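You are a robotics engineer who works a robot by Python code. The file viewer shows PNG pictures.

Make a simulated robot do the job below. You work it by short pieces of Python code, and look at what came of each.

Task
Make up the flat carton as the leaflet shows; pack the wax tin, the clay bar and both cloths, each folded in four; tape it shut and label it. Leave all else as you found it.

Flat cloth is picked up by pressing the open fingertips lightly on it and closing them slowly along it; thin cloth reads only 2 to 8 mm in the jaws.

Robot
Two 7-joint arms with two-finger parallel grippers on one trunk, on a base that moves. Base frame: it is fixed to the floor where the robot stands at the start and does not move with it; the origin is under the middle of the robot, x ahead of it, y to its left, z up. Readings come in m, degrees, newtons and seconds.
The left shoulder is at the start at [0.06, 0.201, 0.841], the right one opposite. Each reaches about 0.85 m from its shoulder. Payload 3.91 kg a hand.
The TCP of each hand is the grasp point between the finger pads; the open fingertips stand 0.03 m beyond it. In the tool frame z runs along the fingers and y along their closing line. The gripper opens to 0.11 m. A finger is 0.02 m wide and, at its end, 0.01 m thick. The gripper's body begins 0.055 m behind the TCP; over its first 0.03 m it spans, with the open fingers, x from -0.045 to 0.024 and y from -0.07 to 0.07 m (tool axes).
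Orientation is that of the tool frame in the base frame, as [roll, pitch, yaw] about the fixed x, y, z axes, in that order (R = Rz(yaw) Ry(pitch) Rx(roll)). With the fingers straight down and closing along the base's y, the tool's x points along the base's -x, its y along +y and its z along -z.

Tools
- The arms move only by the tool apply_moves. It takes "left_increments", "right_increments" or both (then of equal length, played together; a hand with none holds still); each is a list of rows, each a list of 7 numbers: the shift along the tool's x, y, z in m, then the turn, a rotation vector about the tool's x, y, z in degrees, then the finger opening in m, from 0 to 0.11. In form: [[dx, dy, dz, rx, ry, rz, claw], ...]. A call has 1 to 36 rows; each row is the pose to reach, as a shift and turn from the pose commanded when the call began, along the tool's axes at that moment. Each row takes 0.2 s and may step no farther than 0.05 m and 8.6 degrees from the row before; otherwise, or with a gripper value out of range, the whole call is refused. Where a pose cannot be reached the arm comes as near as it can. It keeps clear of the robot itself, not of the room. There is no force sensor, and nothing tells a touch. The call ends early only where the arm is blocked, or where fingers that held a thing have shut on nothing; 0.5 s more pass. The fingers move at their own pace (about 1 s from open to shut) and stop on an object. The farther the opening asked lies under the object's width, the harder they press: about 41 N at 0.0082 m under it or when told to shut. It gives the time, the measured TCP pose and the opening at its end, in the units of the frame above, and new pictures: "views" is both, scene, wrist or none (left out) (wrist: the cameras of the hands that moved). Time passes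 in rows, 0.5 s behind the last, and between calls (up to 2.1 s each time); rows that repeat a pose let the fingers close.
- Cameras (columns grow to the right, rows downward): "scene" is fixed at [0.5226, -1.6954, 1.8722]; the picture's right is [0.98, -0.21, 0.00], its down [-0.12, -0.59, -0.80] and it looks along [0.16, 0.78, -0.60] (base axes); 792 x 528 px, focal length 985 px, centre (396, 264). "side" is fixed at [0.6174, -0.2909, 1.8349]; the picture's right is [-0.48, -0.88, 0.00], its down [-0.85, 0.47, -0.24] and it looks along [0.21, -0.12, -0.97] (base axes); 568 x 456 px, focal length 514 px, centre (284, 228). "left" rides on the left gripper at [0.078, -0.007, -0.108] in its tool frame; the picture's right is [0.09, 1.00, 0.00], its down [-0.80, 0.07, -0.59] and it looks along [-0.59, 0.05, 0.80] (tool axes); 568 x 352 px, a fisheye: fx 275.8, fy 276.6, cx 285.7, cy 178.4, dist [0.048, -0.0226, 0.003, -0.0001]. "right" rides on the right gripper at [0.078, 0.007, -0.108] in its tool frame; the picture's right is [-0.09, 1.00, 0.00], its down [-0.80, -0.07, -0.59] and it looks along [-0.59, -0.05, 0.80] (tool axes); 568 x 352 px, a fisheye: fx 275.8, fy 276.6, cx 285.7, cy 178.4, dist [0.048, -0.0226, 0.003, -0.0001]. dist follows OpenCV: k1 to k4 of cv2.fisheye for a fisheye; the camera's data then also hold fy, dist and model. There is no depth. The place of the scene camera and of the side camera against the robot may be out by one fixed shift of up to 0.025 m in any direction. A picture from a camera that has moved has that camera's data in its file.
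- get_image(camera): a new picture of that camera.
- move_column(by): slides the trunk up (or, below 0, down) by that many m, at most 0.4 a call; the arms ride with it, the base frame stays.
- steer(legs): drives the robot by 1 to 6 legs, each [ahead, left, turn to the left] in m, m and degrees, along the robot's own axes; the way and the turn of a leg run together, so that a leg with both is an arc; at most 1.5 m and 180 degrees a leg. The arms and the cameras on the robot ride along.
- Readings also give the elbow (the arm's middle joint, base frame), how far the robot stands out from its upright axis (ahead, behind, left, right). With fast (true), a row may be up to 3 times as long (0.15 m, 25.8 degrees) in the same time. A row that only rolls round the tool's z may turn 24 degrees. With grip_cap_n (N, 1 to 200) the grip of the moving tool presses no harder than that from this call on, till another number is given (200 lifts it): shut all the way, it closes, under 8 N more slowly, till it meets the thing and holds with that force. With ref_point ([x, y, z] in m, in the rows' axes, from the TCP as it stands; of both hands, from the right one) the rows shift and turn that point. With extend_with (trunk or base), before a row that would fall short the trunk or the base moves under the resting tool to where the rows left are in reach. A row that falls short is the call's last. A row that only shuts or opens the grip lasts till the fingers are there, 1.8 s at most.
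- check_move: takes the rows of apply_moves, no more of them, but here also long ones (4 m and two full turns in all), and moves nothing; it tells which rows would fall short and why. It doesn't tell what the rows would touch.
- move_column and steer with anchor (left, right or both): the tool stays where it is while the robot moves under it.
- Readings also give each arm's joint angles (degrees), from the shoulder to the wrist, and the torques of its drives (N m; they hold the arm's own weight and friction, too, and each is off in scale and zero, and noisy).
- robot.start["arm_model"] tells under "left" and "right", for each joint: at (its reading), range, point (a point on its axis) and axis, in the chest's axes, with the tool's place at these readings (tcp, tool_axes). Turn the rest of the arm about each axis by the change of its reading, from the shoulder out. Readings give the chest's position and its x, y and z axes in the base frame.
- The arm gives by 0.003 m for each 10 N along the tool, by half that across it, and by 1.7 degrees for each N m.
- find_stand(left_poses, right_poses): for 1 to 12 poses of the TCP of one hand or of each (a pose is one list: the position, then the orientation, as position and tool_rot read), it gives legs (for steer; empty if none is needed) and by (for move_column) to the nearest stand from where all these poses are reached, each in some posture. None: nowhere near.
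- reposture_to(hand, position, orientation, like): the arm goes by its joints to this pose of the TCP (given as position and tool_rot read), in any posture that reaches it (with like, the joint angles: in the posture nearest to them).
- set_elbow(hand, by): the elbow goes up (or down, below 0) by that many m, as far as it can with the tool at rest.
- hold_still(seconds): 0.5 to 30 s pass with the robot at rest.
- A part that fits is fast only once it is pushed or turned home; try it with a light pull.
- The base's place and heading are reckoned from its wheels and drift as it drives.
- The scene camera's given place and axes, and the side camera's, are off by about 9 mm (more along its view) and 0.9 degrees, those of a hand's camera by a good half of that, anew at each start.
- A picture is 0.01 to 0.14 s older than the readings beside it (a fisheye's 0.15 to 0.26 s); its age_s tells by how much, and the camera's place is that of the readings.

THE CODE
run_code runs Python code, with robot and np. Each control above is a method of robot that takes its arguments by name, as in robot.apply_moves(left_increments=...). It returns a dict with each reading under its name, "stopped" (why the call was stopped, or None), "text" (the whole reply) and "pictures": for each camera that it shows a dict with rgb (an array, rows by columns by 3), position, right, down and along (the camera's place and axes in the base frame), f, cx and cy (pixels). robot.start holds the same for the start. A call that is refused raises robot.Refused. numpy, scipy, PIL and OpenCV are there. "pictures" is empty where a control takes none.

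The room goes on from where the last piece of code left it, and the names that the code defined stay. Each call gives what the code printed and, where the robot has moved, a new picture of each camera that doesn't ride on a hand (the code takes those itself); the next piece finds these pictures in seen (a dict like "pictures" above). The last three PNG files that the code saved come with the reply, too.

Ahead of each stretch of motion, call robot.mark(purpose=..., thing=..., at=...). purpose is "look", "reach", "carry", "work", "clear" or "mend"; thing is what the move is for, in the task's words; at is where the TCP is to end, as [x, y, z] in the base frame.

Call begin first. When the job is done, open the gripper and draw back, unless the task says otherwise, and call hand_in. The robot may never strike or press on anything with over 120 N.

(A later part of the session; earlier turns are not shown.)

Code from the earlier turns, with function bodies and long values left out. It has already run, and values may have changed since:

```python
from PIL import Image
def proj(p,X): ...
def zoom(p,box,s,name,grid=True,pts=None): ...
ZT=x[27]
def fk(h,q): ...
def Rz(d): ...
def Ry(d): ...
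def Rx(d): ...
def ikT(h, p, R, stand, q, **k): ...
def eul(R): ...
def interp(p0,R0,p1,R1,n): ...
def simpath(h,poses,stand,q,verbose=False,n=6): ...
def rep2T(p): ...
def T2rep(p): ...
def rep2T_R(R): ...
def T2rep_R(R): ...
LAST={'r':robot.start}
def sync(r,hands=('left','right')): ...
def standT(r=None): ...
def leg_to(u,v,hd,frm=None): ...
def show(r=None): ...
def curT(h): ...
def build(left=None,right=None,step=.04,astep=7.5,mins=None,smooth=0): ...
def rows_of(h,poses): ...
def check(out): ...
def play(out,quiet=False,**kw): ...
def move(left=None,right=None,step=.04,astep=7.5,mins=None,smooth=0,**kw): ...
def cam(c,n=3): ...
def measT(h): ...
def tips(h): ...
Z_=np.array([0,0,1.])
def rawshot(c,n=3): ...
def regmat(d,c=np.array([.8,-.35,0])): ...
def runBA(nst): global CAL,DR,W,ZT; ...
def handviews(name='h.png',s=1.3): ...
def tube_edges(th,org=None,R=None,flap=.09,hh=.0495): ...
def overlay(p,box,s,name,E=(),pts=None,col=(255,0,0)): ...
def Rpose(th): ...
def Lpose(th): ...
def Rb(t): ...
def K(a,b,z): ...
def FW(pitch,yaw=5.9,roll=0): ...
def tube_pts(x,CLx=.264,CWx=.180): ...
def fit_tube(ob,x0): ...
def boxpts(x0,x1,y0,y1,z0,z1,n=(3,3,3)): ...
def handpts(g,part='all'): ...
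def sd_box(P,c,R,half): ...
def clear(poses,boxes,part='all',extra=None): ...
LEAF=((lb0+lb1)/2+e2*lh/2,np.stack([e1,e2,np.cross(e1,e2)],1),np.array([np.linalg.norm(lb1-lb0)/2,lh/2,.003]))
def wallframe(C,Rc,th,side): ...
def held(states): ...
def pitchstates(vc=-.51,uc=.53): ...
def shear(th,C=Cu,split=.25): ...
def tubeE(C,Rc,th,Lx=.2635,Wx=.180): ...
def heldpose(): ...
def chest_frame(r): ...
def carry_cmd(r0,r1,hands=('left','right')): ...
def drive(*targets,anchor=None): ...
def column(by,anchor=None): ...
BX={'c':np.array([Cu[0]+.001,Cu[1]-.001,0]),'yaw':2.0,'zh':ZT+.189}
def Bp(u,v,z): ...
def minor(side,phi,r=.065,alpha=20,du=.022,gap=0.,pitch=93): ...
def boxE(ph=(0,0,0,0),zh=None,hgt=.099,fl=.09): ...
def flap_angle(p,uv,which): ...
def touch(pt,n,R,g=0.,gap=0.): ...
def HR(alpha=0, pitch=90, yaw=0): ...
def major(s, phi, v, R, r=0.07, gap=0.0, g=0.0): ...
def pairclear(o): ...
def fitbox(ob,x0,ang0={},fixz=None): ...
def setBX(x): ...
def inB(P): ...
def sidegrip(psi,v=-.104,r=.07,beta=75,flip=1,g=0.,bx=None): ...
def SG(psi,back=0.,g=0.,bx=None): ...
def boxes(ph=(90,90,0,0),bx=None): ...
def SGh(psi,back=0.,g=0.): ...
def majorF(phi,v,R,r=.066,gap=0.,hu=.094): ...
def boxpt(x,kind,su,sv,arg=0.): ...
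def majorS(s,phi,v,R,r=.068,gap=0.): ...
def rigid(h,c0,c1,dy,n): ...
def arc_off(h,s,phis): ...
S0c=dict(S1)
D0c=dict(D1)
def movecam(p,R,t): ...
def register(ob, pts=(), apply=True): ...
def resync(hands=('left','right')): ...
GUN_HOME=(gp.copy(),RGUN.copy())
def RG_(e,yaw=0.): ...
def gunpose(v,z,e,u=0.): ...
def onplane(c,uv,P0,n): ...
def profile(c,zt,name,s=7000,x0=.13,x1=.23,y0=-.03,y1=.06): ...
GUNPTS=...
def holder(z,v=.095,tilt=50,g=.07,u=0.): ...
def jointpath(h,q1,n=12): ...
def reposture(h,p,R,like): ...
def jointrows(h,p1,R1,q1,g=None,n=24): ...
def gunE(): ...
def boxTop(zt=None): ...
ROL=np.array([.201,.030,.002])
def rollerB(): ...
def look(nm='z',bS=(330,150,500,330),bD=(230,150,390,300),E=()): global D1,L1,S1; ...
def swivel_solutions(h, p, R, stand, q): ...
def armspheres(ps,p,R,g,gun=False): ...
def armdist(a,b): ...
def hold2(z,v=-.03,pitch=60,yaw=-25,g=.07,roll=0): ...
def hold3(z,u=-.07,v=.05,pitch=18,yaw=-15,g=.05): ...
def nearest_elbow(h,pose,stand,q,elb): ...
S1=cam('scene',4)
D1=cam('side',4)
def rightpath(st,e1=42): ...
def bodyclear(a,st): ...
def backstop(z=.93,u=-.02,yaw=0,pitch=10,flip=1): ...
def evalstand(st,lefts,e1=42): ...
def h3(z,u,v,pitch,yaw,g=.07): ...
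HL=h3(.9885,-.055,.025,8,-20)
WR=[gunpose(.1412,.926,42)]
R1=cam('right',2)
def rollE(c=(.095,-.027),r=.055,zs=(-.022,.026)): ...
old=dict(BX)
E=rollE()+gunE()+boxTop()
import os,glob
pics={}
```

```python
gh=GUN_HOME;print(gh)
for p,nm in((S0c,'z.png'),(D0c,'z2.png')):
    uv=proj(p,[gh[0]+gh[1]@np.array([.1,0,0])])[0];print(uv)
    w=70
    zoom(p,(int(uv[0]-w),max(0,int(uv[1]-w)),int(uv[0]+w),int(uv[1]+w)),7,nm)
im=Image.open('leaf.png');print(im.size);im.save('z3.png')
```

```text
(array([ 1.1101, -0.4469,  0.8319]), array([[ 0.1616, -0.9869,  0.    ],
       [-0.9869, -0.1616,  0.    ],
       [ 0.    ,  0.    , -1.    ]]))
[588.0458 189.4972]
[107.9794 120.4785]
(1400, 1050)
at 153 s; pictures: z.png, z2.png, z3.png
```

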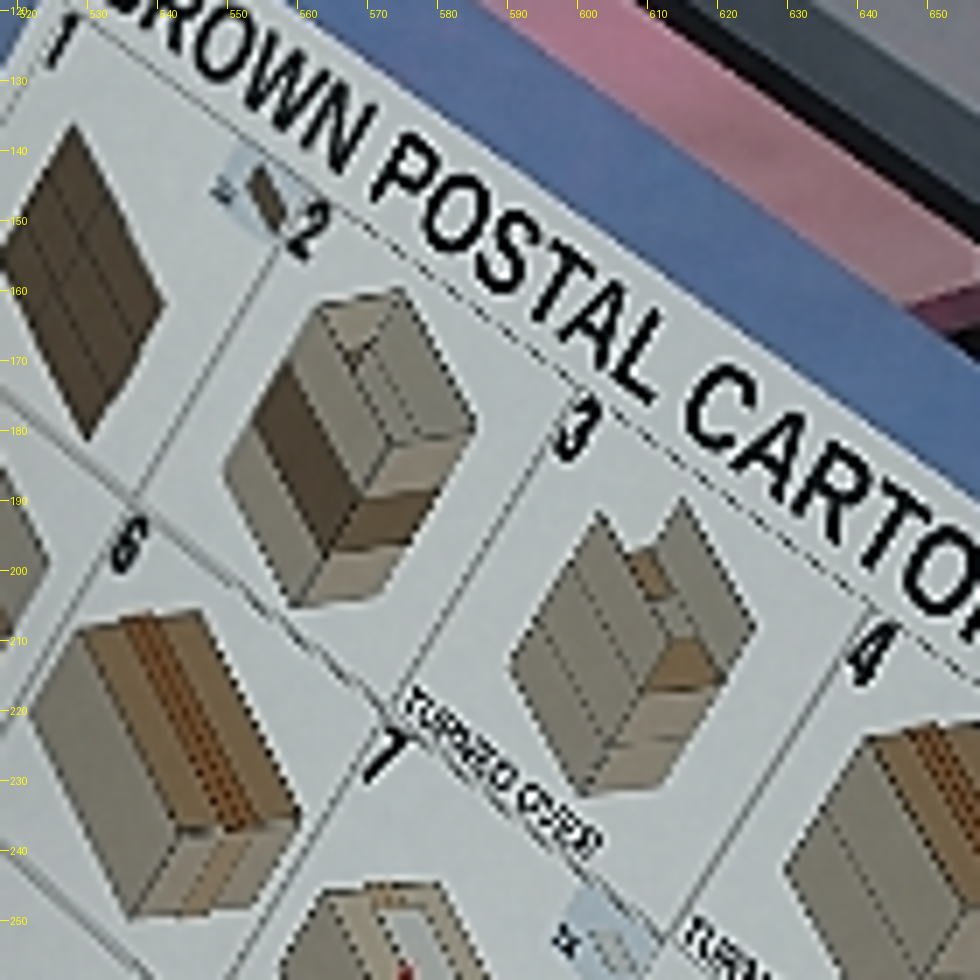

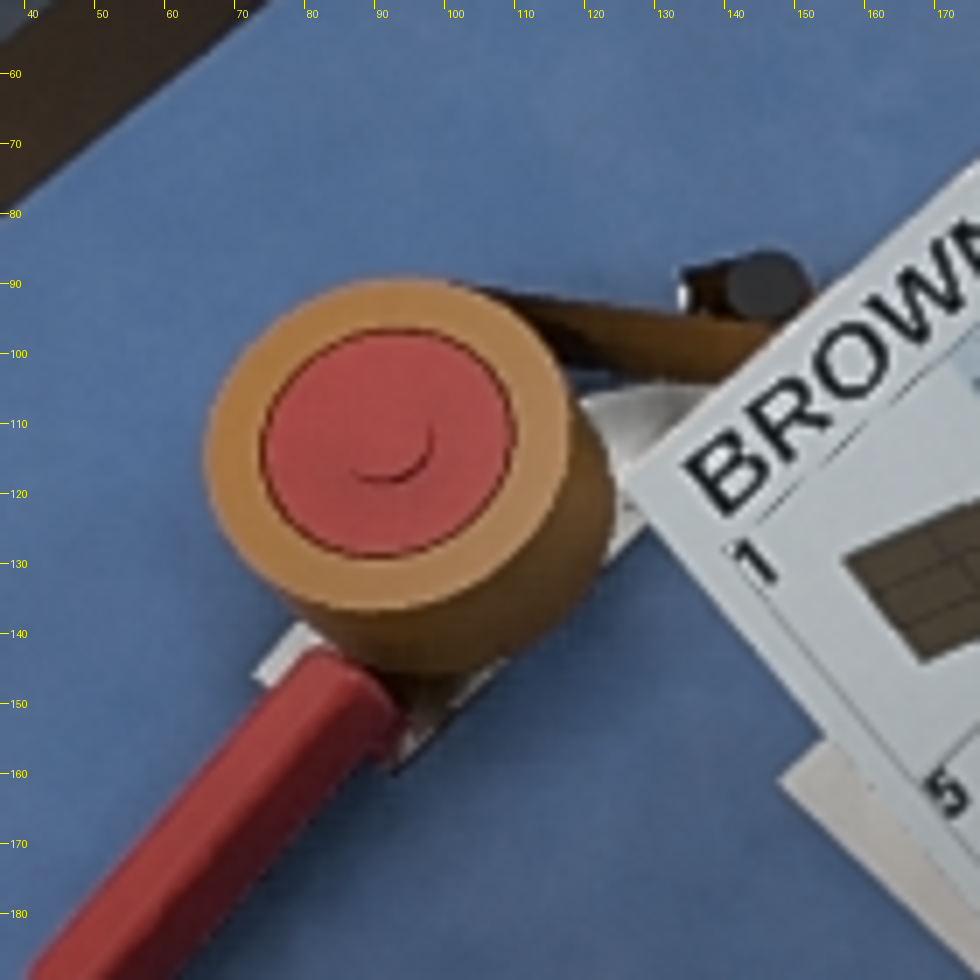

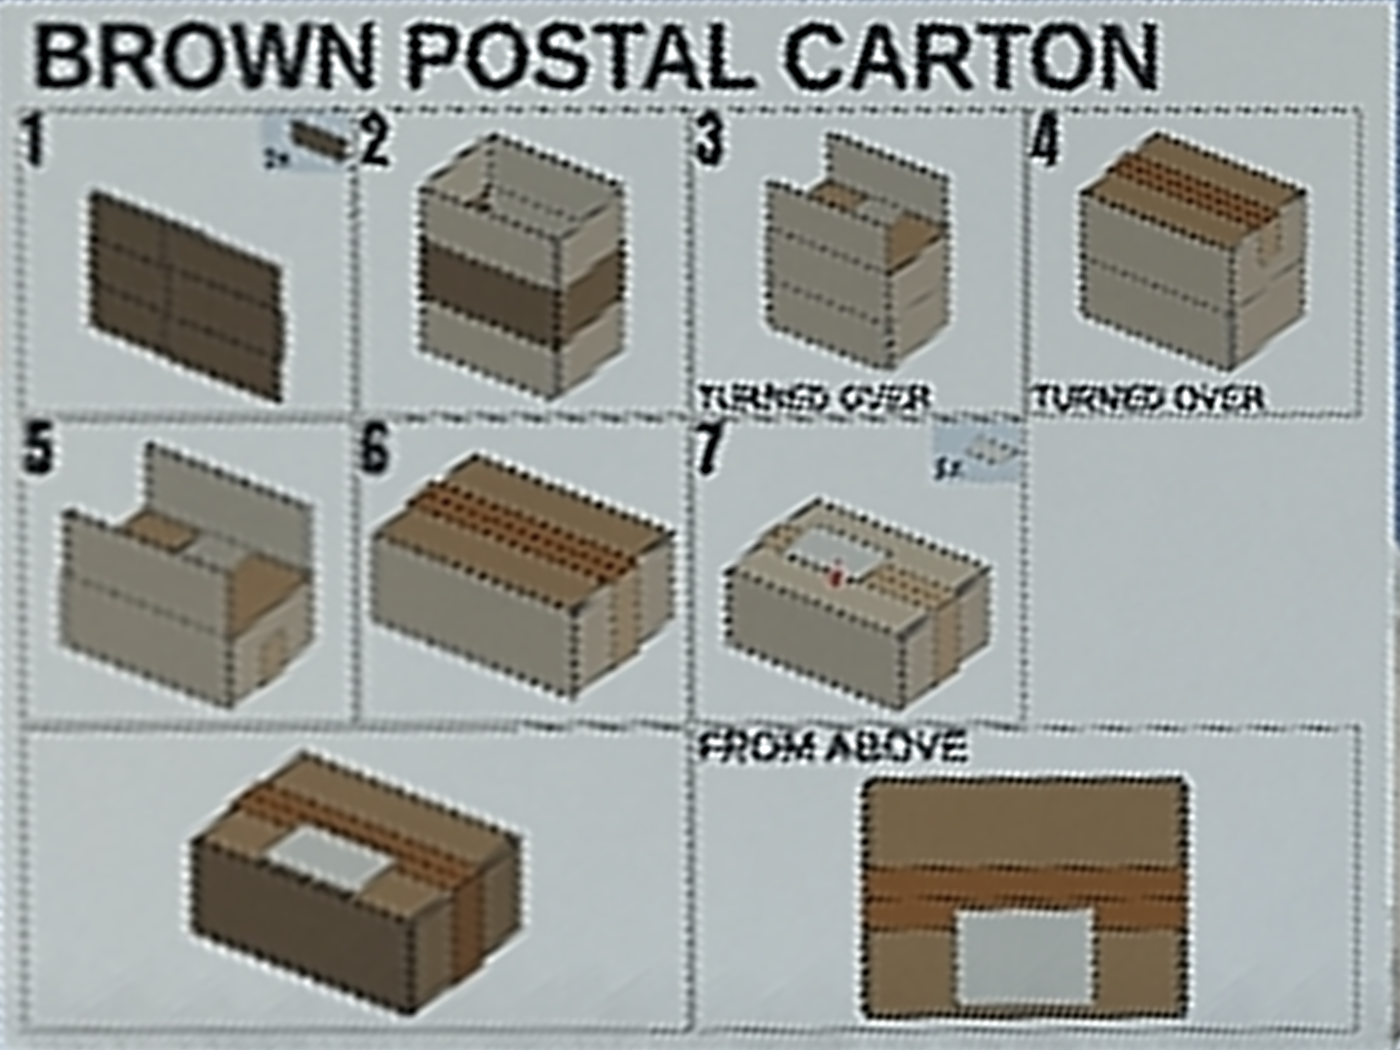

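```python
W=[gunpose(.1425,.93,30)]
print(rollerB())
o=build(left=[HL if False else curT('left')],right=[gunpose(.163,.935,32)],astep=6)
check(o)
robot.mark(purpose='clear',thing='tape gun',at=list(T2rep(o['right'][-1][0])))
play(o);print(rollerB())
S1=cam('scene',4);D1=cam('side',6)
overlay(D1,(150,290,260,400),9,'z2.png',[]);overlay(D1,(150,290,260,400),9,'z3.png',gunE()+boxTop());overlay(S1,(250,60,400,210),6,'z.png',[])
```

```text
[-0.0019  0.1538  0.9268]
4 rows: every row is in reach
t 153.7 stopped None stand [-0.001 -0.387  2.459  1.02 ]
  left [ 0.5538 -0.4816  1.0063] dev [-0.001   0.0017  0.0037] 0.6 g 0.0699 q [  13  109   92  107   -3  -79 -119] tq [-4.52, -9.9, 3.25, 0.86, 0.04, -0.07, 0.17]
  right [ 0.6196 -0.2077  1.0671] dev [-0.0014  0.0002  0.0001] 0.2 g 0.0218 q [ -34   63   17   78   43  -69 -116] tq [-5.05, -21.05, 3.07, -7.06, -1.63, -0.95, -0.32]
[-0.0013  0.1635  0.9349]
at 154 s; pictures: scene, side, z2.png, z3.png, z.png
```

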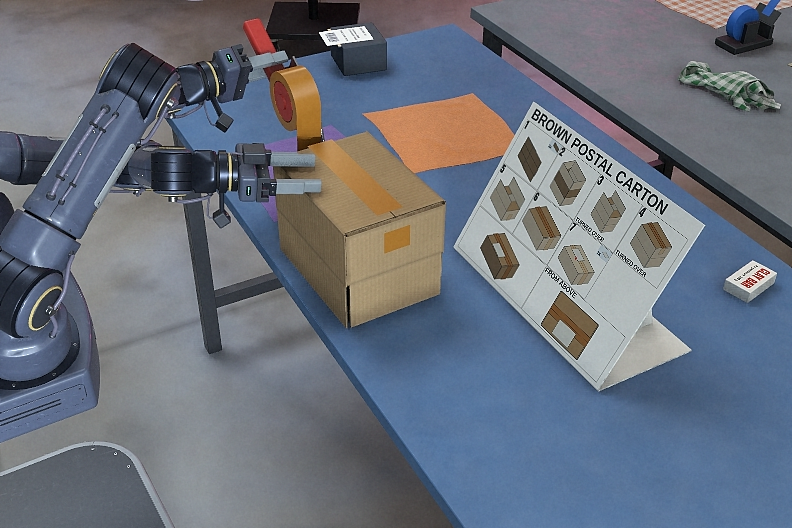

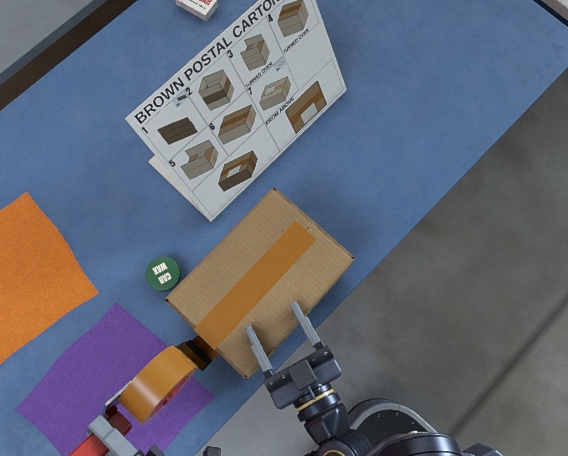

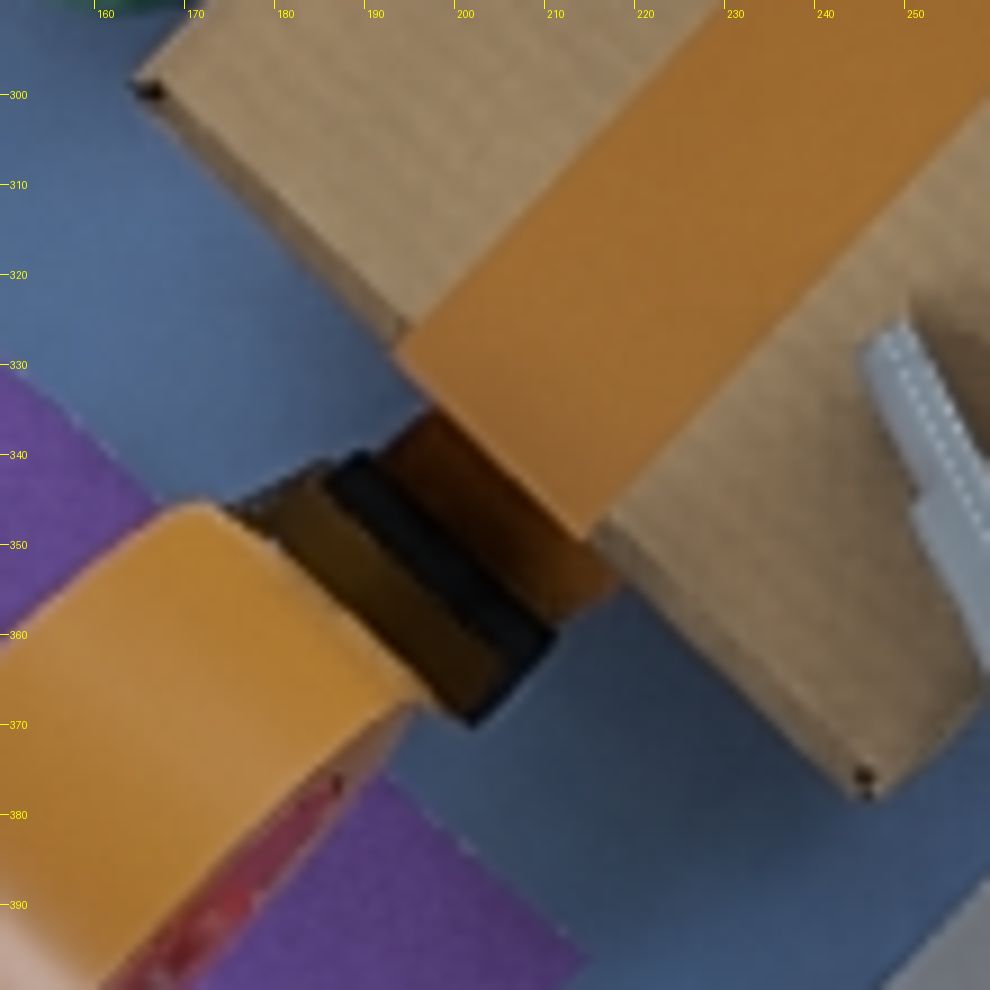

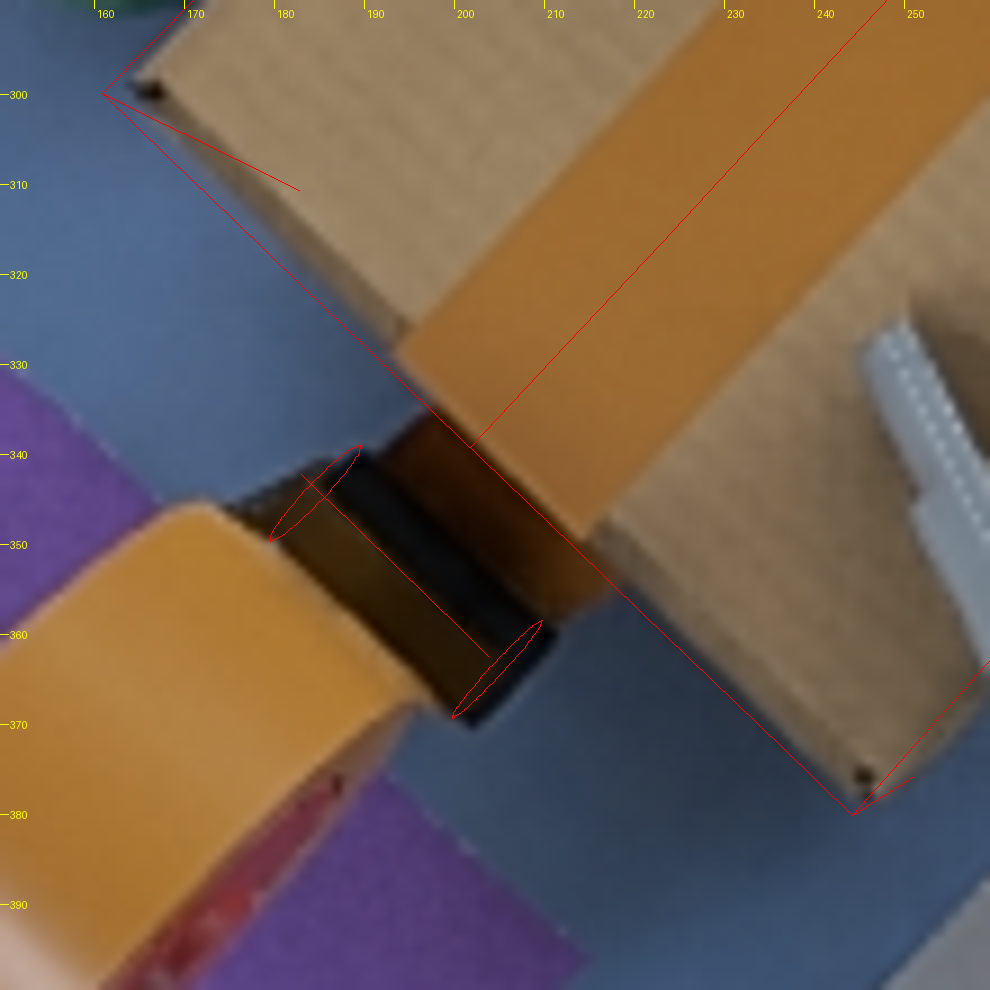

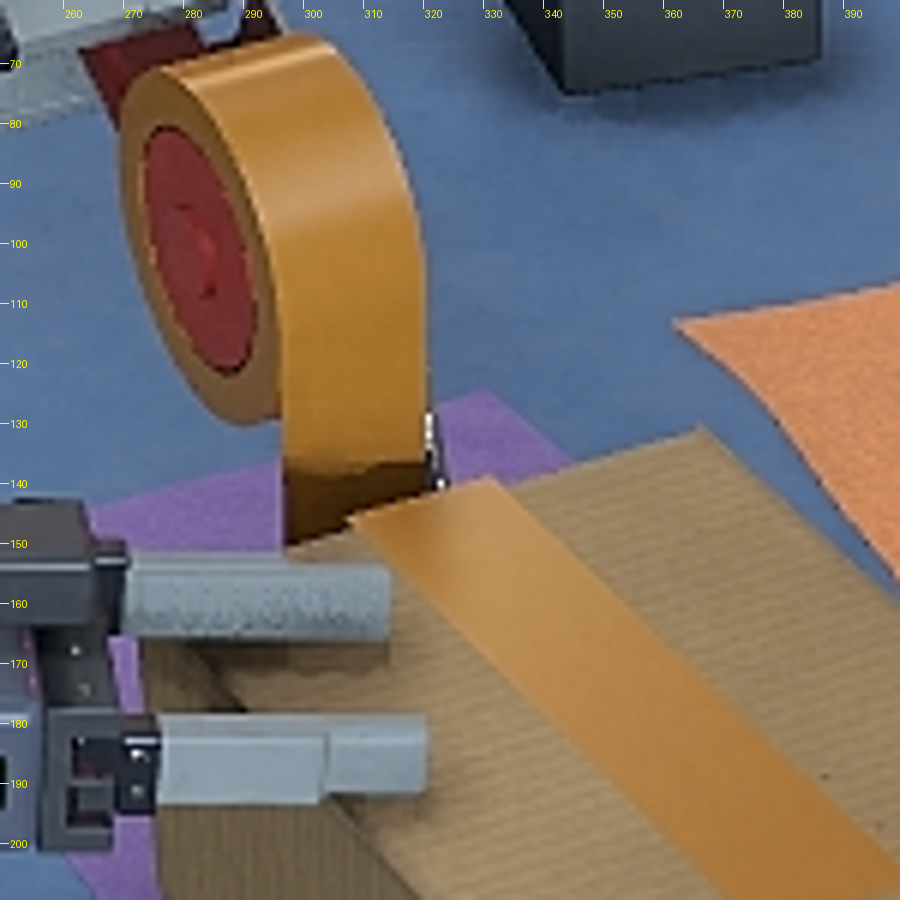

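```python
def gunE_at(p,R,bl=(-.012,-.0255)):
    E=[]
    for z in(-.023,.025):
        c=[p+R@(ROL+[.012*np.cos(a),.012*np.sin(a),z]) for a in np.linspace(0,2*np.pi,13)];E+=list(zip(c[:-1],c[1:]))
    E.append((p+R@(ROL+[bl[0],bl[1],-.023]),p+R@(ROL+[bl[0],bl[1],.025])))
    P=[p+R@np.array([.095+.055*np.cos(a),-.027+.055*np.sin(a),-.022]) for a in np.linspace(0,2*np.pi,25)];E+=list(zip(P[:-1],P[1:]))
    return E
q=dict(D0c);g_=(np.clip((D0c['rgb']/255.)**.5,0,1)*255).astype(np.uint8);q['rgb']=g_
overlay(q,(100,72,160,118),18,'z.png',[]);overlay(q,(60,72,160,150),11,'z2.png',gunE_at(*GUN_HOME))
q=dict(D1);q['rgb']=(np.clip((D1['rgb']/255.)**.45,0,1)*255).astype(np.uint8)
overlay(q,(165,322,228,378),16,'z3.png',[])
```

```text
at 154 s; pictures: z.png, z2.png, z3.png
```

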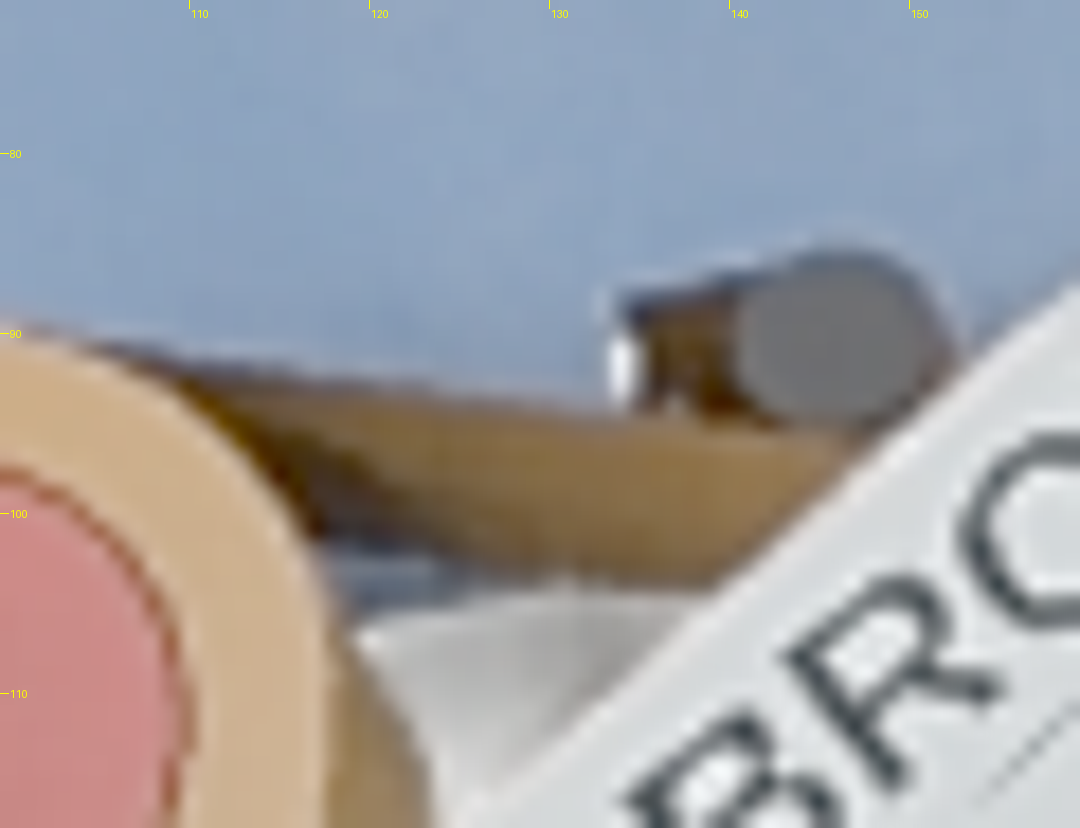

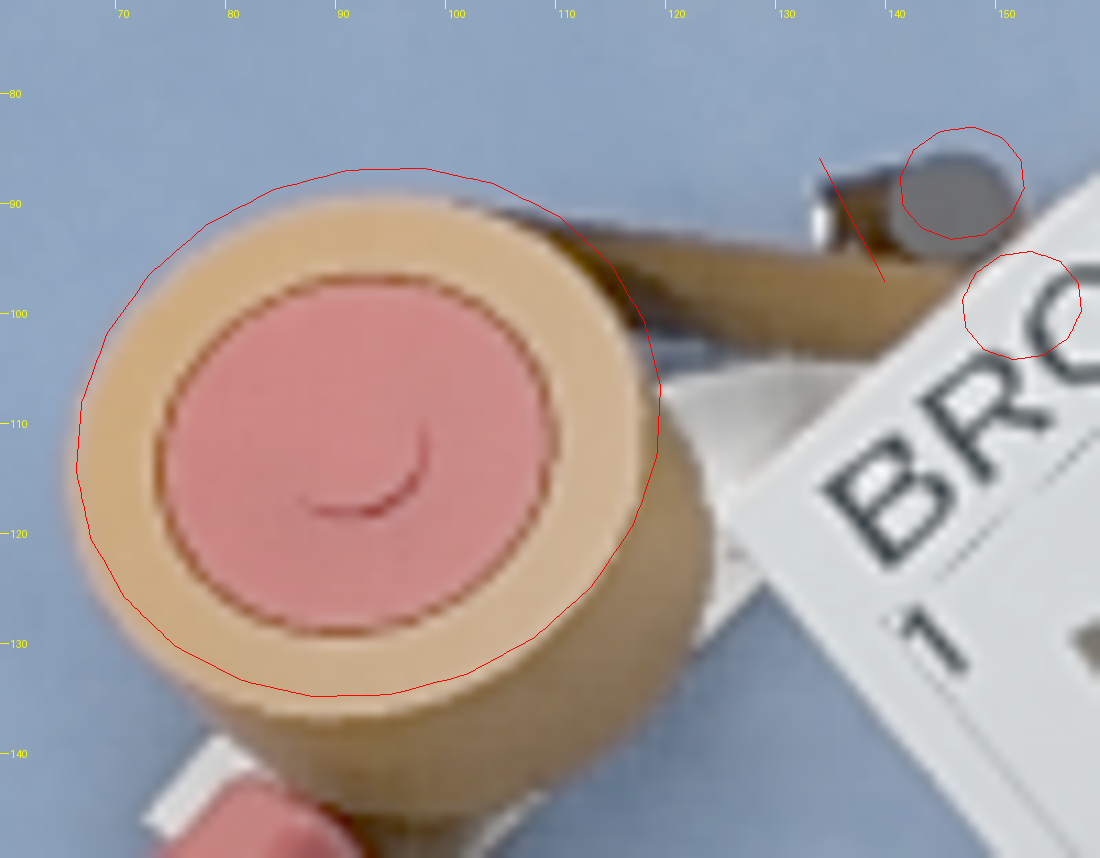

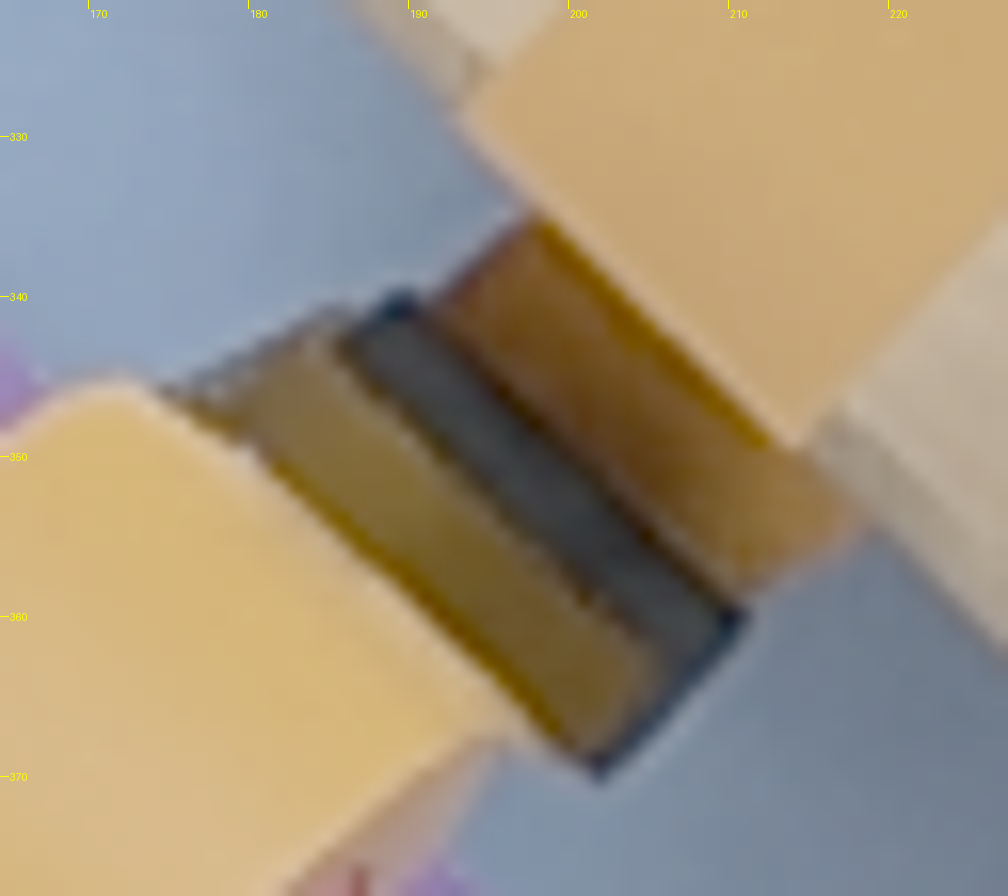

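```python
pl,Rl,gl=curT('left');HL=(pl-Z_*.003,Rl,gl)
WR=[gunpose(.153,.939,50),gunpose(.1435,.940,53.5),gunpose(.1445,.946,58)]
o=build(left=[HL],right=WR,step=[.02,.004,.004],astep=[6,2,1.5])
robot.mark(purpose='mend',thing='cut the tape',at=list(T2rep(WR[-1][0])))
play(o);print(rollerB())
S1=cam('scene',4);D1=cam('side',6)
overlay(D1,(130,170,370,410),4,'z2.png',gunE()+boxTop());overlay(S1,(250,50,460,260),5,'z.png',[])
```

```text
t 157.2 stopped None stand [-0.001 -0.387  2.459  1.02 ]
  left [ 0.5538 -0.4818  1.0058] dev [-0.001   0.0016  0.0062] 1.2 g 0.0699 q [  13  103   86  107    0  -79 -112] tq [-3.78, -7.89, 1.36, -0.33, 1.29, -0.73, 0.19]
  right [ 0.6239 -0.2988  1.133 ] dev [-0.0017  0.001   0.0006] 0.9 g 0.0218 q [-23  48  24  90  41 -65 -93] tq [-4.12, -19.18, 2.41, -7.35, -1.9, -1.51, -0.87]
[-0.0015  0.1485  0.9454]
at 157 s; pictures: scene, side, z2.png, z.png
```

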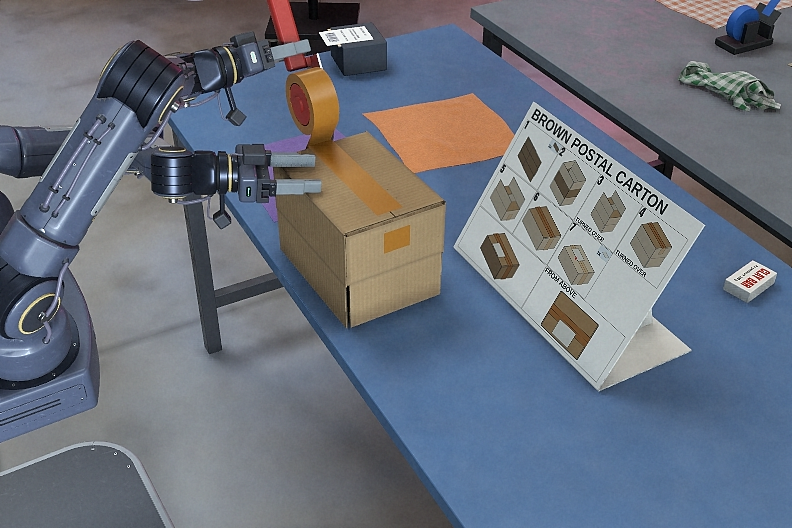

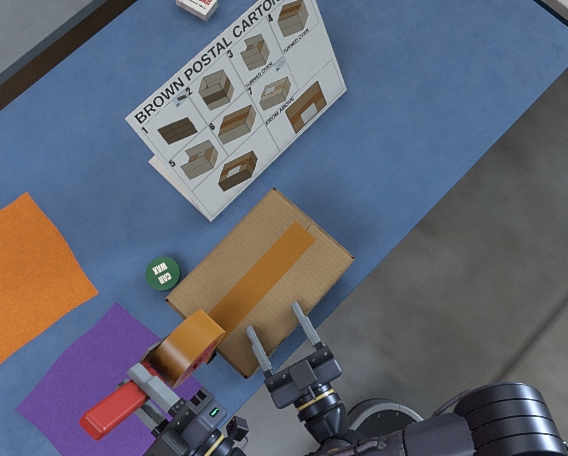

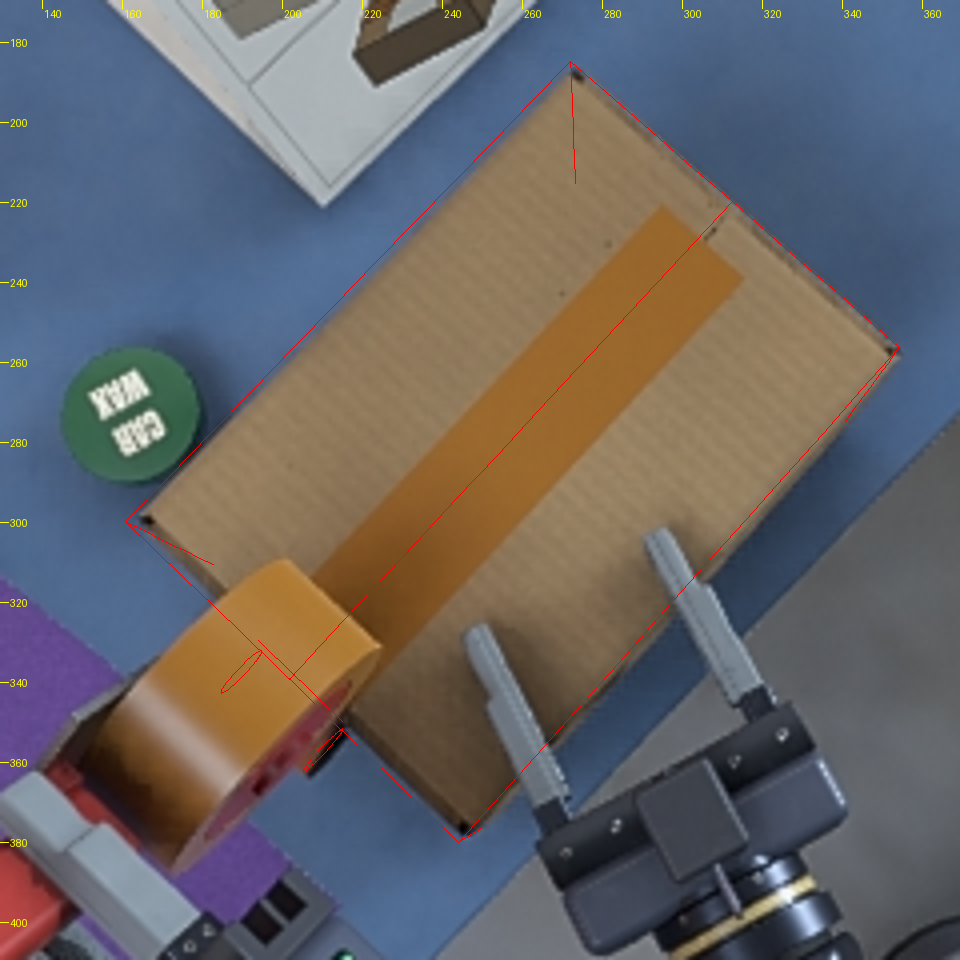

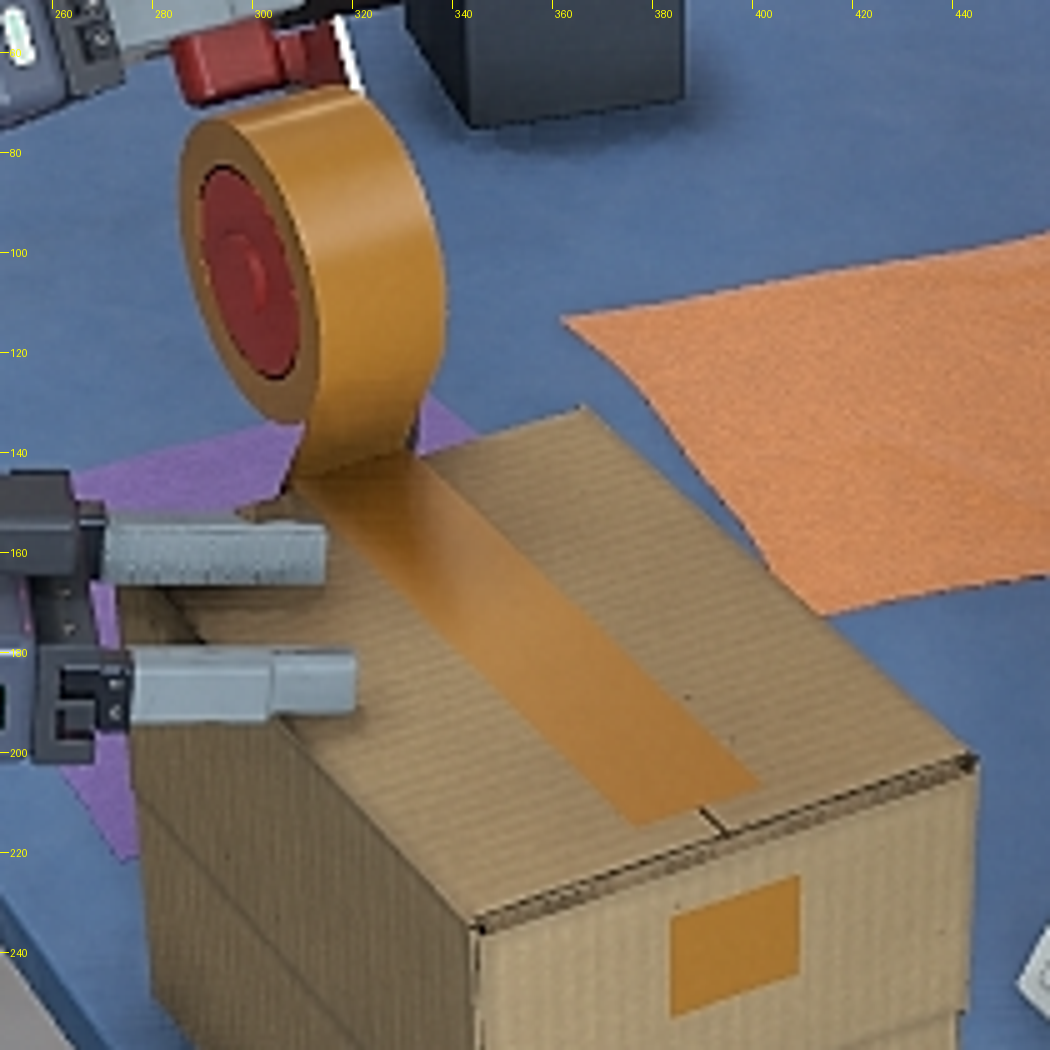

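```python
WR=[gunpose(.155,.946,54),gunpose(.172,.955,38)]
o=build(left=[curT('left')],right=WR,astep=6)
robot.mark(purpose='clear',thing='tape gun',at=list(T2rep(WR[-1][0])))
play(o);print(rollerB())
S1=cam('scene',4);D1=cam('side',6)
q=dict(D1);q['rgb']=(np.clip((D1['rgb']/255.)**.6,0,1)*255).astype(np.uint8)
overlay(q,(150,300,250,390),10,'z2.png',[]);overlay(S1,(250,60,400,210),6,'z.png',[])
```

```text
t 158.6 stopped None stand [-0.001 -0.387  2.459  1.02 ]
  left [ 0.5537 -0.482   1.0058] dev [-0.0011  0.0014  0.0062] 1.2 g 0.0699 q [  13  103   86  107    0  -79 -112] tq [-3.57, -7.91, 1.41, -0.23, 1.28, -0.66, 0.19]
  right [ 0.62   -0.2138  1.103 ] dev [-0.0013 -0.0003  0.0006] 0.2 g 0.0218 q [ -33   59   20   78   45  -68 -115] tq [-6.11, -19.47, 2.9, -7.49, -1.63, -0.88, -0.33]
[-0.001   0.1718  0.9556]
at 159 s; pictures: scene, side, z2.png, z.png
```

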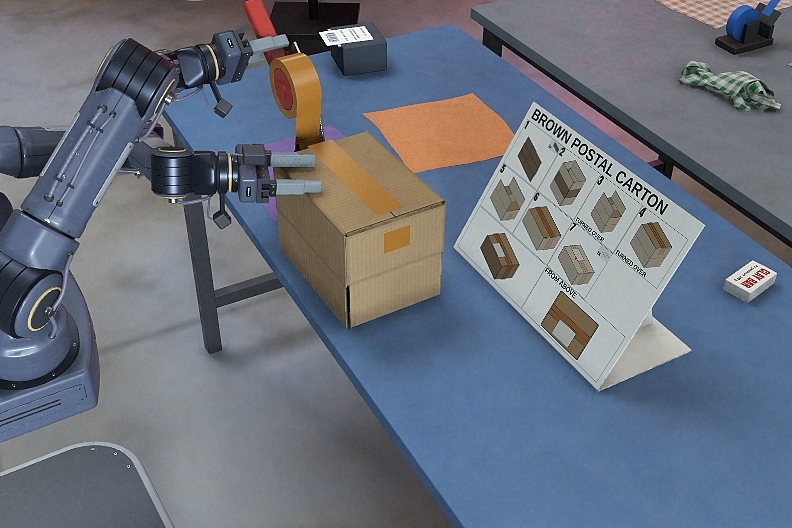

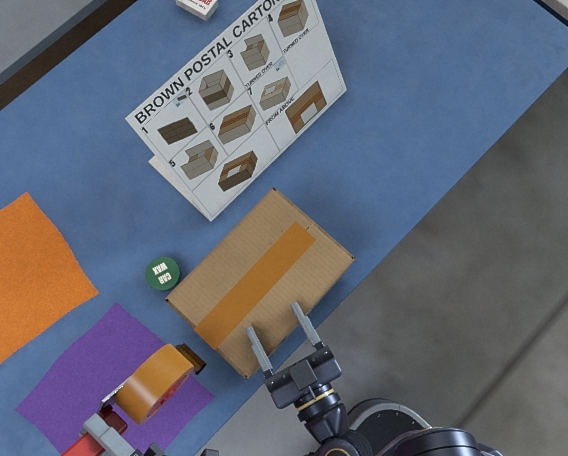

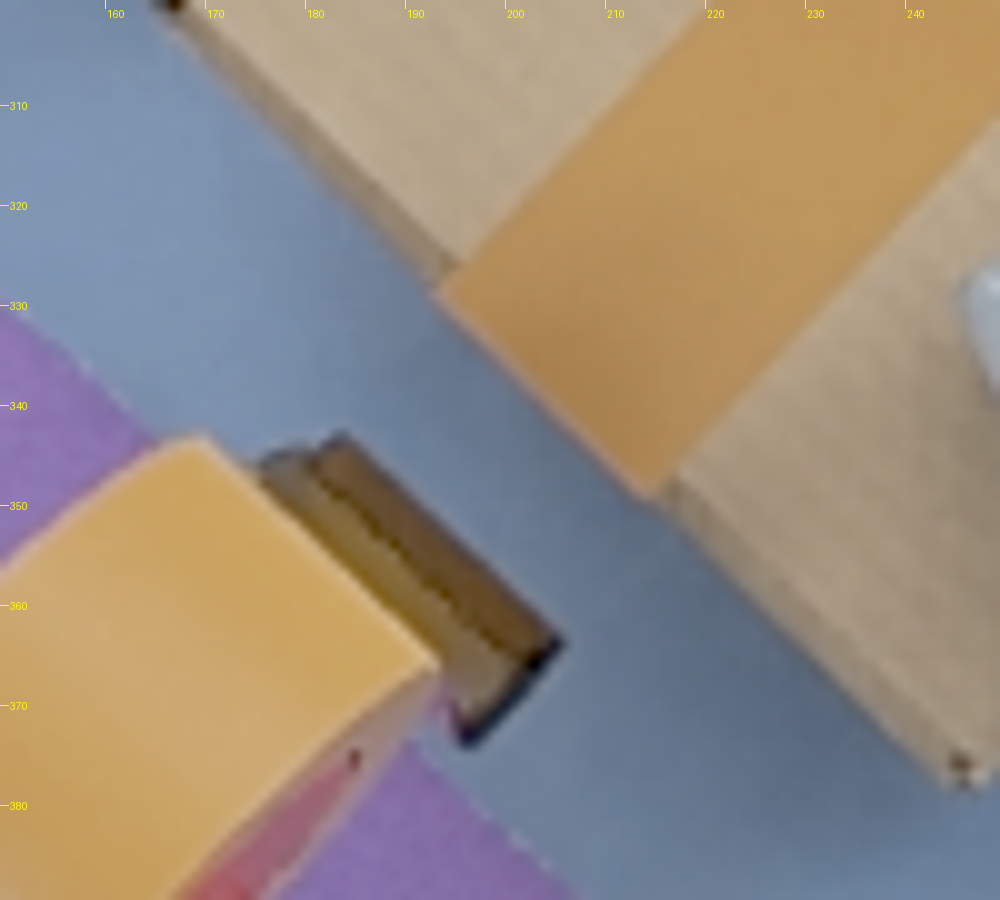

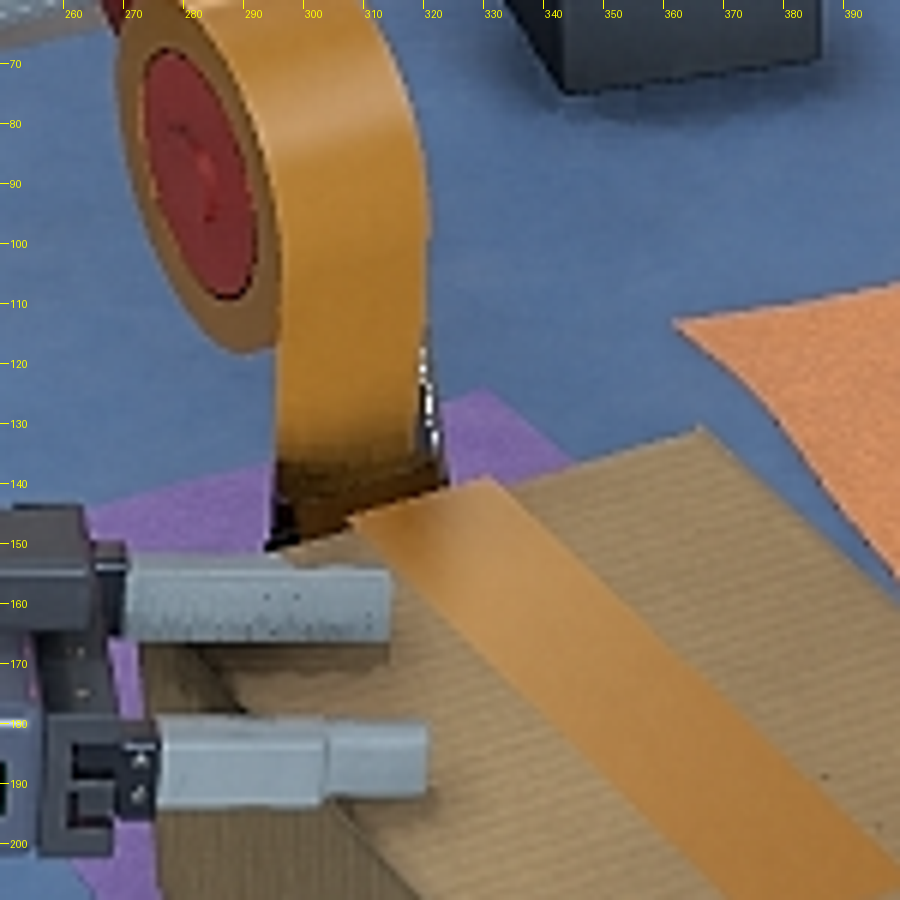

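```python
ZR=.9995
def tape_rows(zt=.993,vr=-.1395,vl=.1412,u=0.):
    d=zt-.993
    G=lambda v,z,e:gunpose(v,z+d,e,u)
    A=[G(vr-.018,.945,112),G(vr,.941,112)]
    B=[G(vr,.984,110),G(vr+.0005,.992,109),G(vr+.004,.998,108),G(vr+.0105,1.0,106),G(vr+.025,.9992,100),G(-.03,.9992,72),G(.06,.9995,59),G(vl-.021,1.0,47),G(vl-.01,1.0,45),G(vl-.0035,.998,44),G(vl,.992,43),G(vl+.0003,.984,42),G(vl,.941,42)]
    sB=[.011,.004,.004,.004,.008,.025,.025,.02,.006,.004,.004,.005,.012]
    C=[G(vl+.0023,.940,53.5),G(vl+.0033,.943,56.5)]
    return A,B,sB,C
A,B,sB,C=tape_rows()
AIR=[gunpose(.175,1.025,52),gunpose(0,1.035,82),gunpose(-.16,1.025,108)]
o=build(left=[curT('left')],right=AIR+A,step=[.045,.045,.045,.03,.007],smooth=1)
BOXC=[(Bp(0,0,(ZT+.994)/2),Rz(BX['yaw']),np.array([.093,.1325,(.994-ZT)/2]))]
ROLP=np.array([ROL+[.012*np.cos(a),.012*np.sin(a),0] for a in np.arange(0,6.28,.4)]+[ROL+[-.012,-.0255,0]])
print(clear(o['right'],BOXC,extra=ROLP));print(clear(o['right'],LEAF if isinstance(LEAF,list) else [LEAF],extra=GUNPTS))
check(build(left=[curT('left')],right=AIR+A+B+C))
st=standT();qL=np.array(LAST['r']['left_joint angles']);qR=np.array(LAST['r']['right_joint angles'])
_,_,psl=ikT('left',HL[0],HL[1],st,qL);aL=armspheres(psl,*HL)
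sim=simpath('right',[(p,R) for p,R,g in o['right']],st,qR,n=1)
print([float(round(armdist(armspheres(ikT('right',p,R,st,s[2])[2],p,R,.022,True),aL),3)) for (p,R,g),s in zip(o['right'],sim)]);print(sim[-1][2].round(0))
```

```text
[ 0.028  0.029  0.031  0.022  0.017  0.017  0.018  0.021  0.024  0.027  0.025  0.021  0.019  0.018  0.018  0.019  0.015  0.014  0.012  0.007  0.001
 -0.005]
[0.297 0.305 0.308 0.297 0.28  0.266 0.255 0.247 0.241 0.237 0.234 0.232 0.231 0.231 0.23  0.227 0.217 0.203 0.193 0.189 0.188 0.187]
48 rows: every row is in reach
[0.062, 0.085, 0.095, 0.085, 0.074, 0.064, 0.058, 0.064, 0.069, 0.079, 0.095, 0.104, 0.119, 0.137, 0.158, 0.175, 0.179, 0.18, 0.181, 0.177, 0.171, 0.165]
[ 52.  27.  39.  96. -38. -28.  19.]
at 159 s; pictures: scene, side
```

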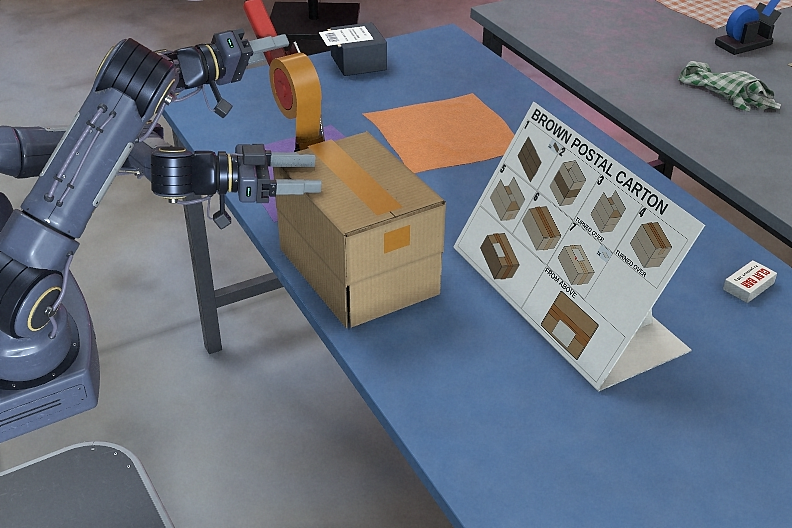

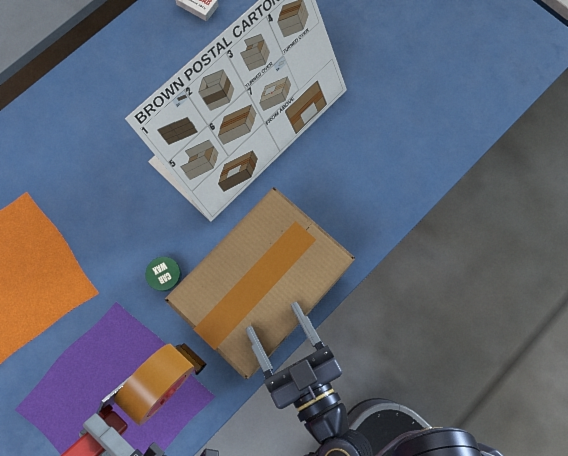

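```python
A,B,sB,C=tape_rows(u=-.001)
AIR=[gunpose(.178,1.035,52),gunpose(0,1.045,82),gunpose(-.165,1.035,108)]
o=build(left=[curT('left')],right=AIR+A,step=[.045,.045,.045,.03,.007],smooth=1)
robot.mark(purpose='mend',thing='tape on the carton bottom (gap at the corner)',at=list(T2rep(A[-1][0])))
play(o);print(rollerB())
S1=cam('scene',4);overlay(S1,(330,130,480,300),6,'z.png',gunE())
```

```text
t 163.5 stopped None stand [-0.001 -0.387  2.459  1.02 ]
  left [ 0.5539 -0.4835  1.0058] dev [-0.0009 -0.0001  0.0062] 1.2 g 0.0699 q [  13  103   86  107    0  -79 -112] tq [-3.72, -7.78, 1.15, -0.23, 1.34, -0.76, 0.15]
  right [ 0.6463 -0.7712  1.1166] dev [-0.0011 -0.0037  0.0005] 0.5 g 0.0218 q [ 70  37  67  98 -19 -21 -15] tq [-5.71, -16.27, 8.34, -4.54, -0.12, -1.26, 0.41]
[-0.002  -0.1447  0.9406]
at 163 s; pictures: scene, side, z.png
```

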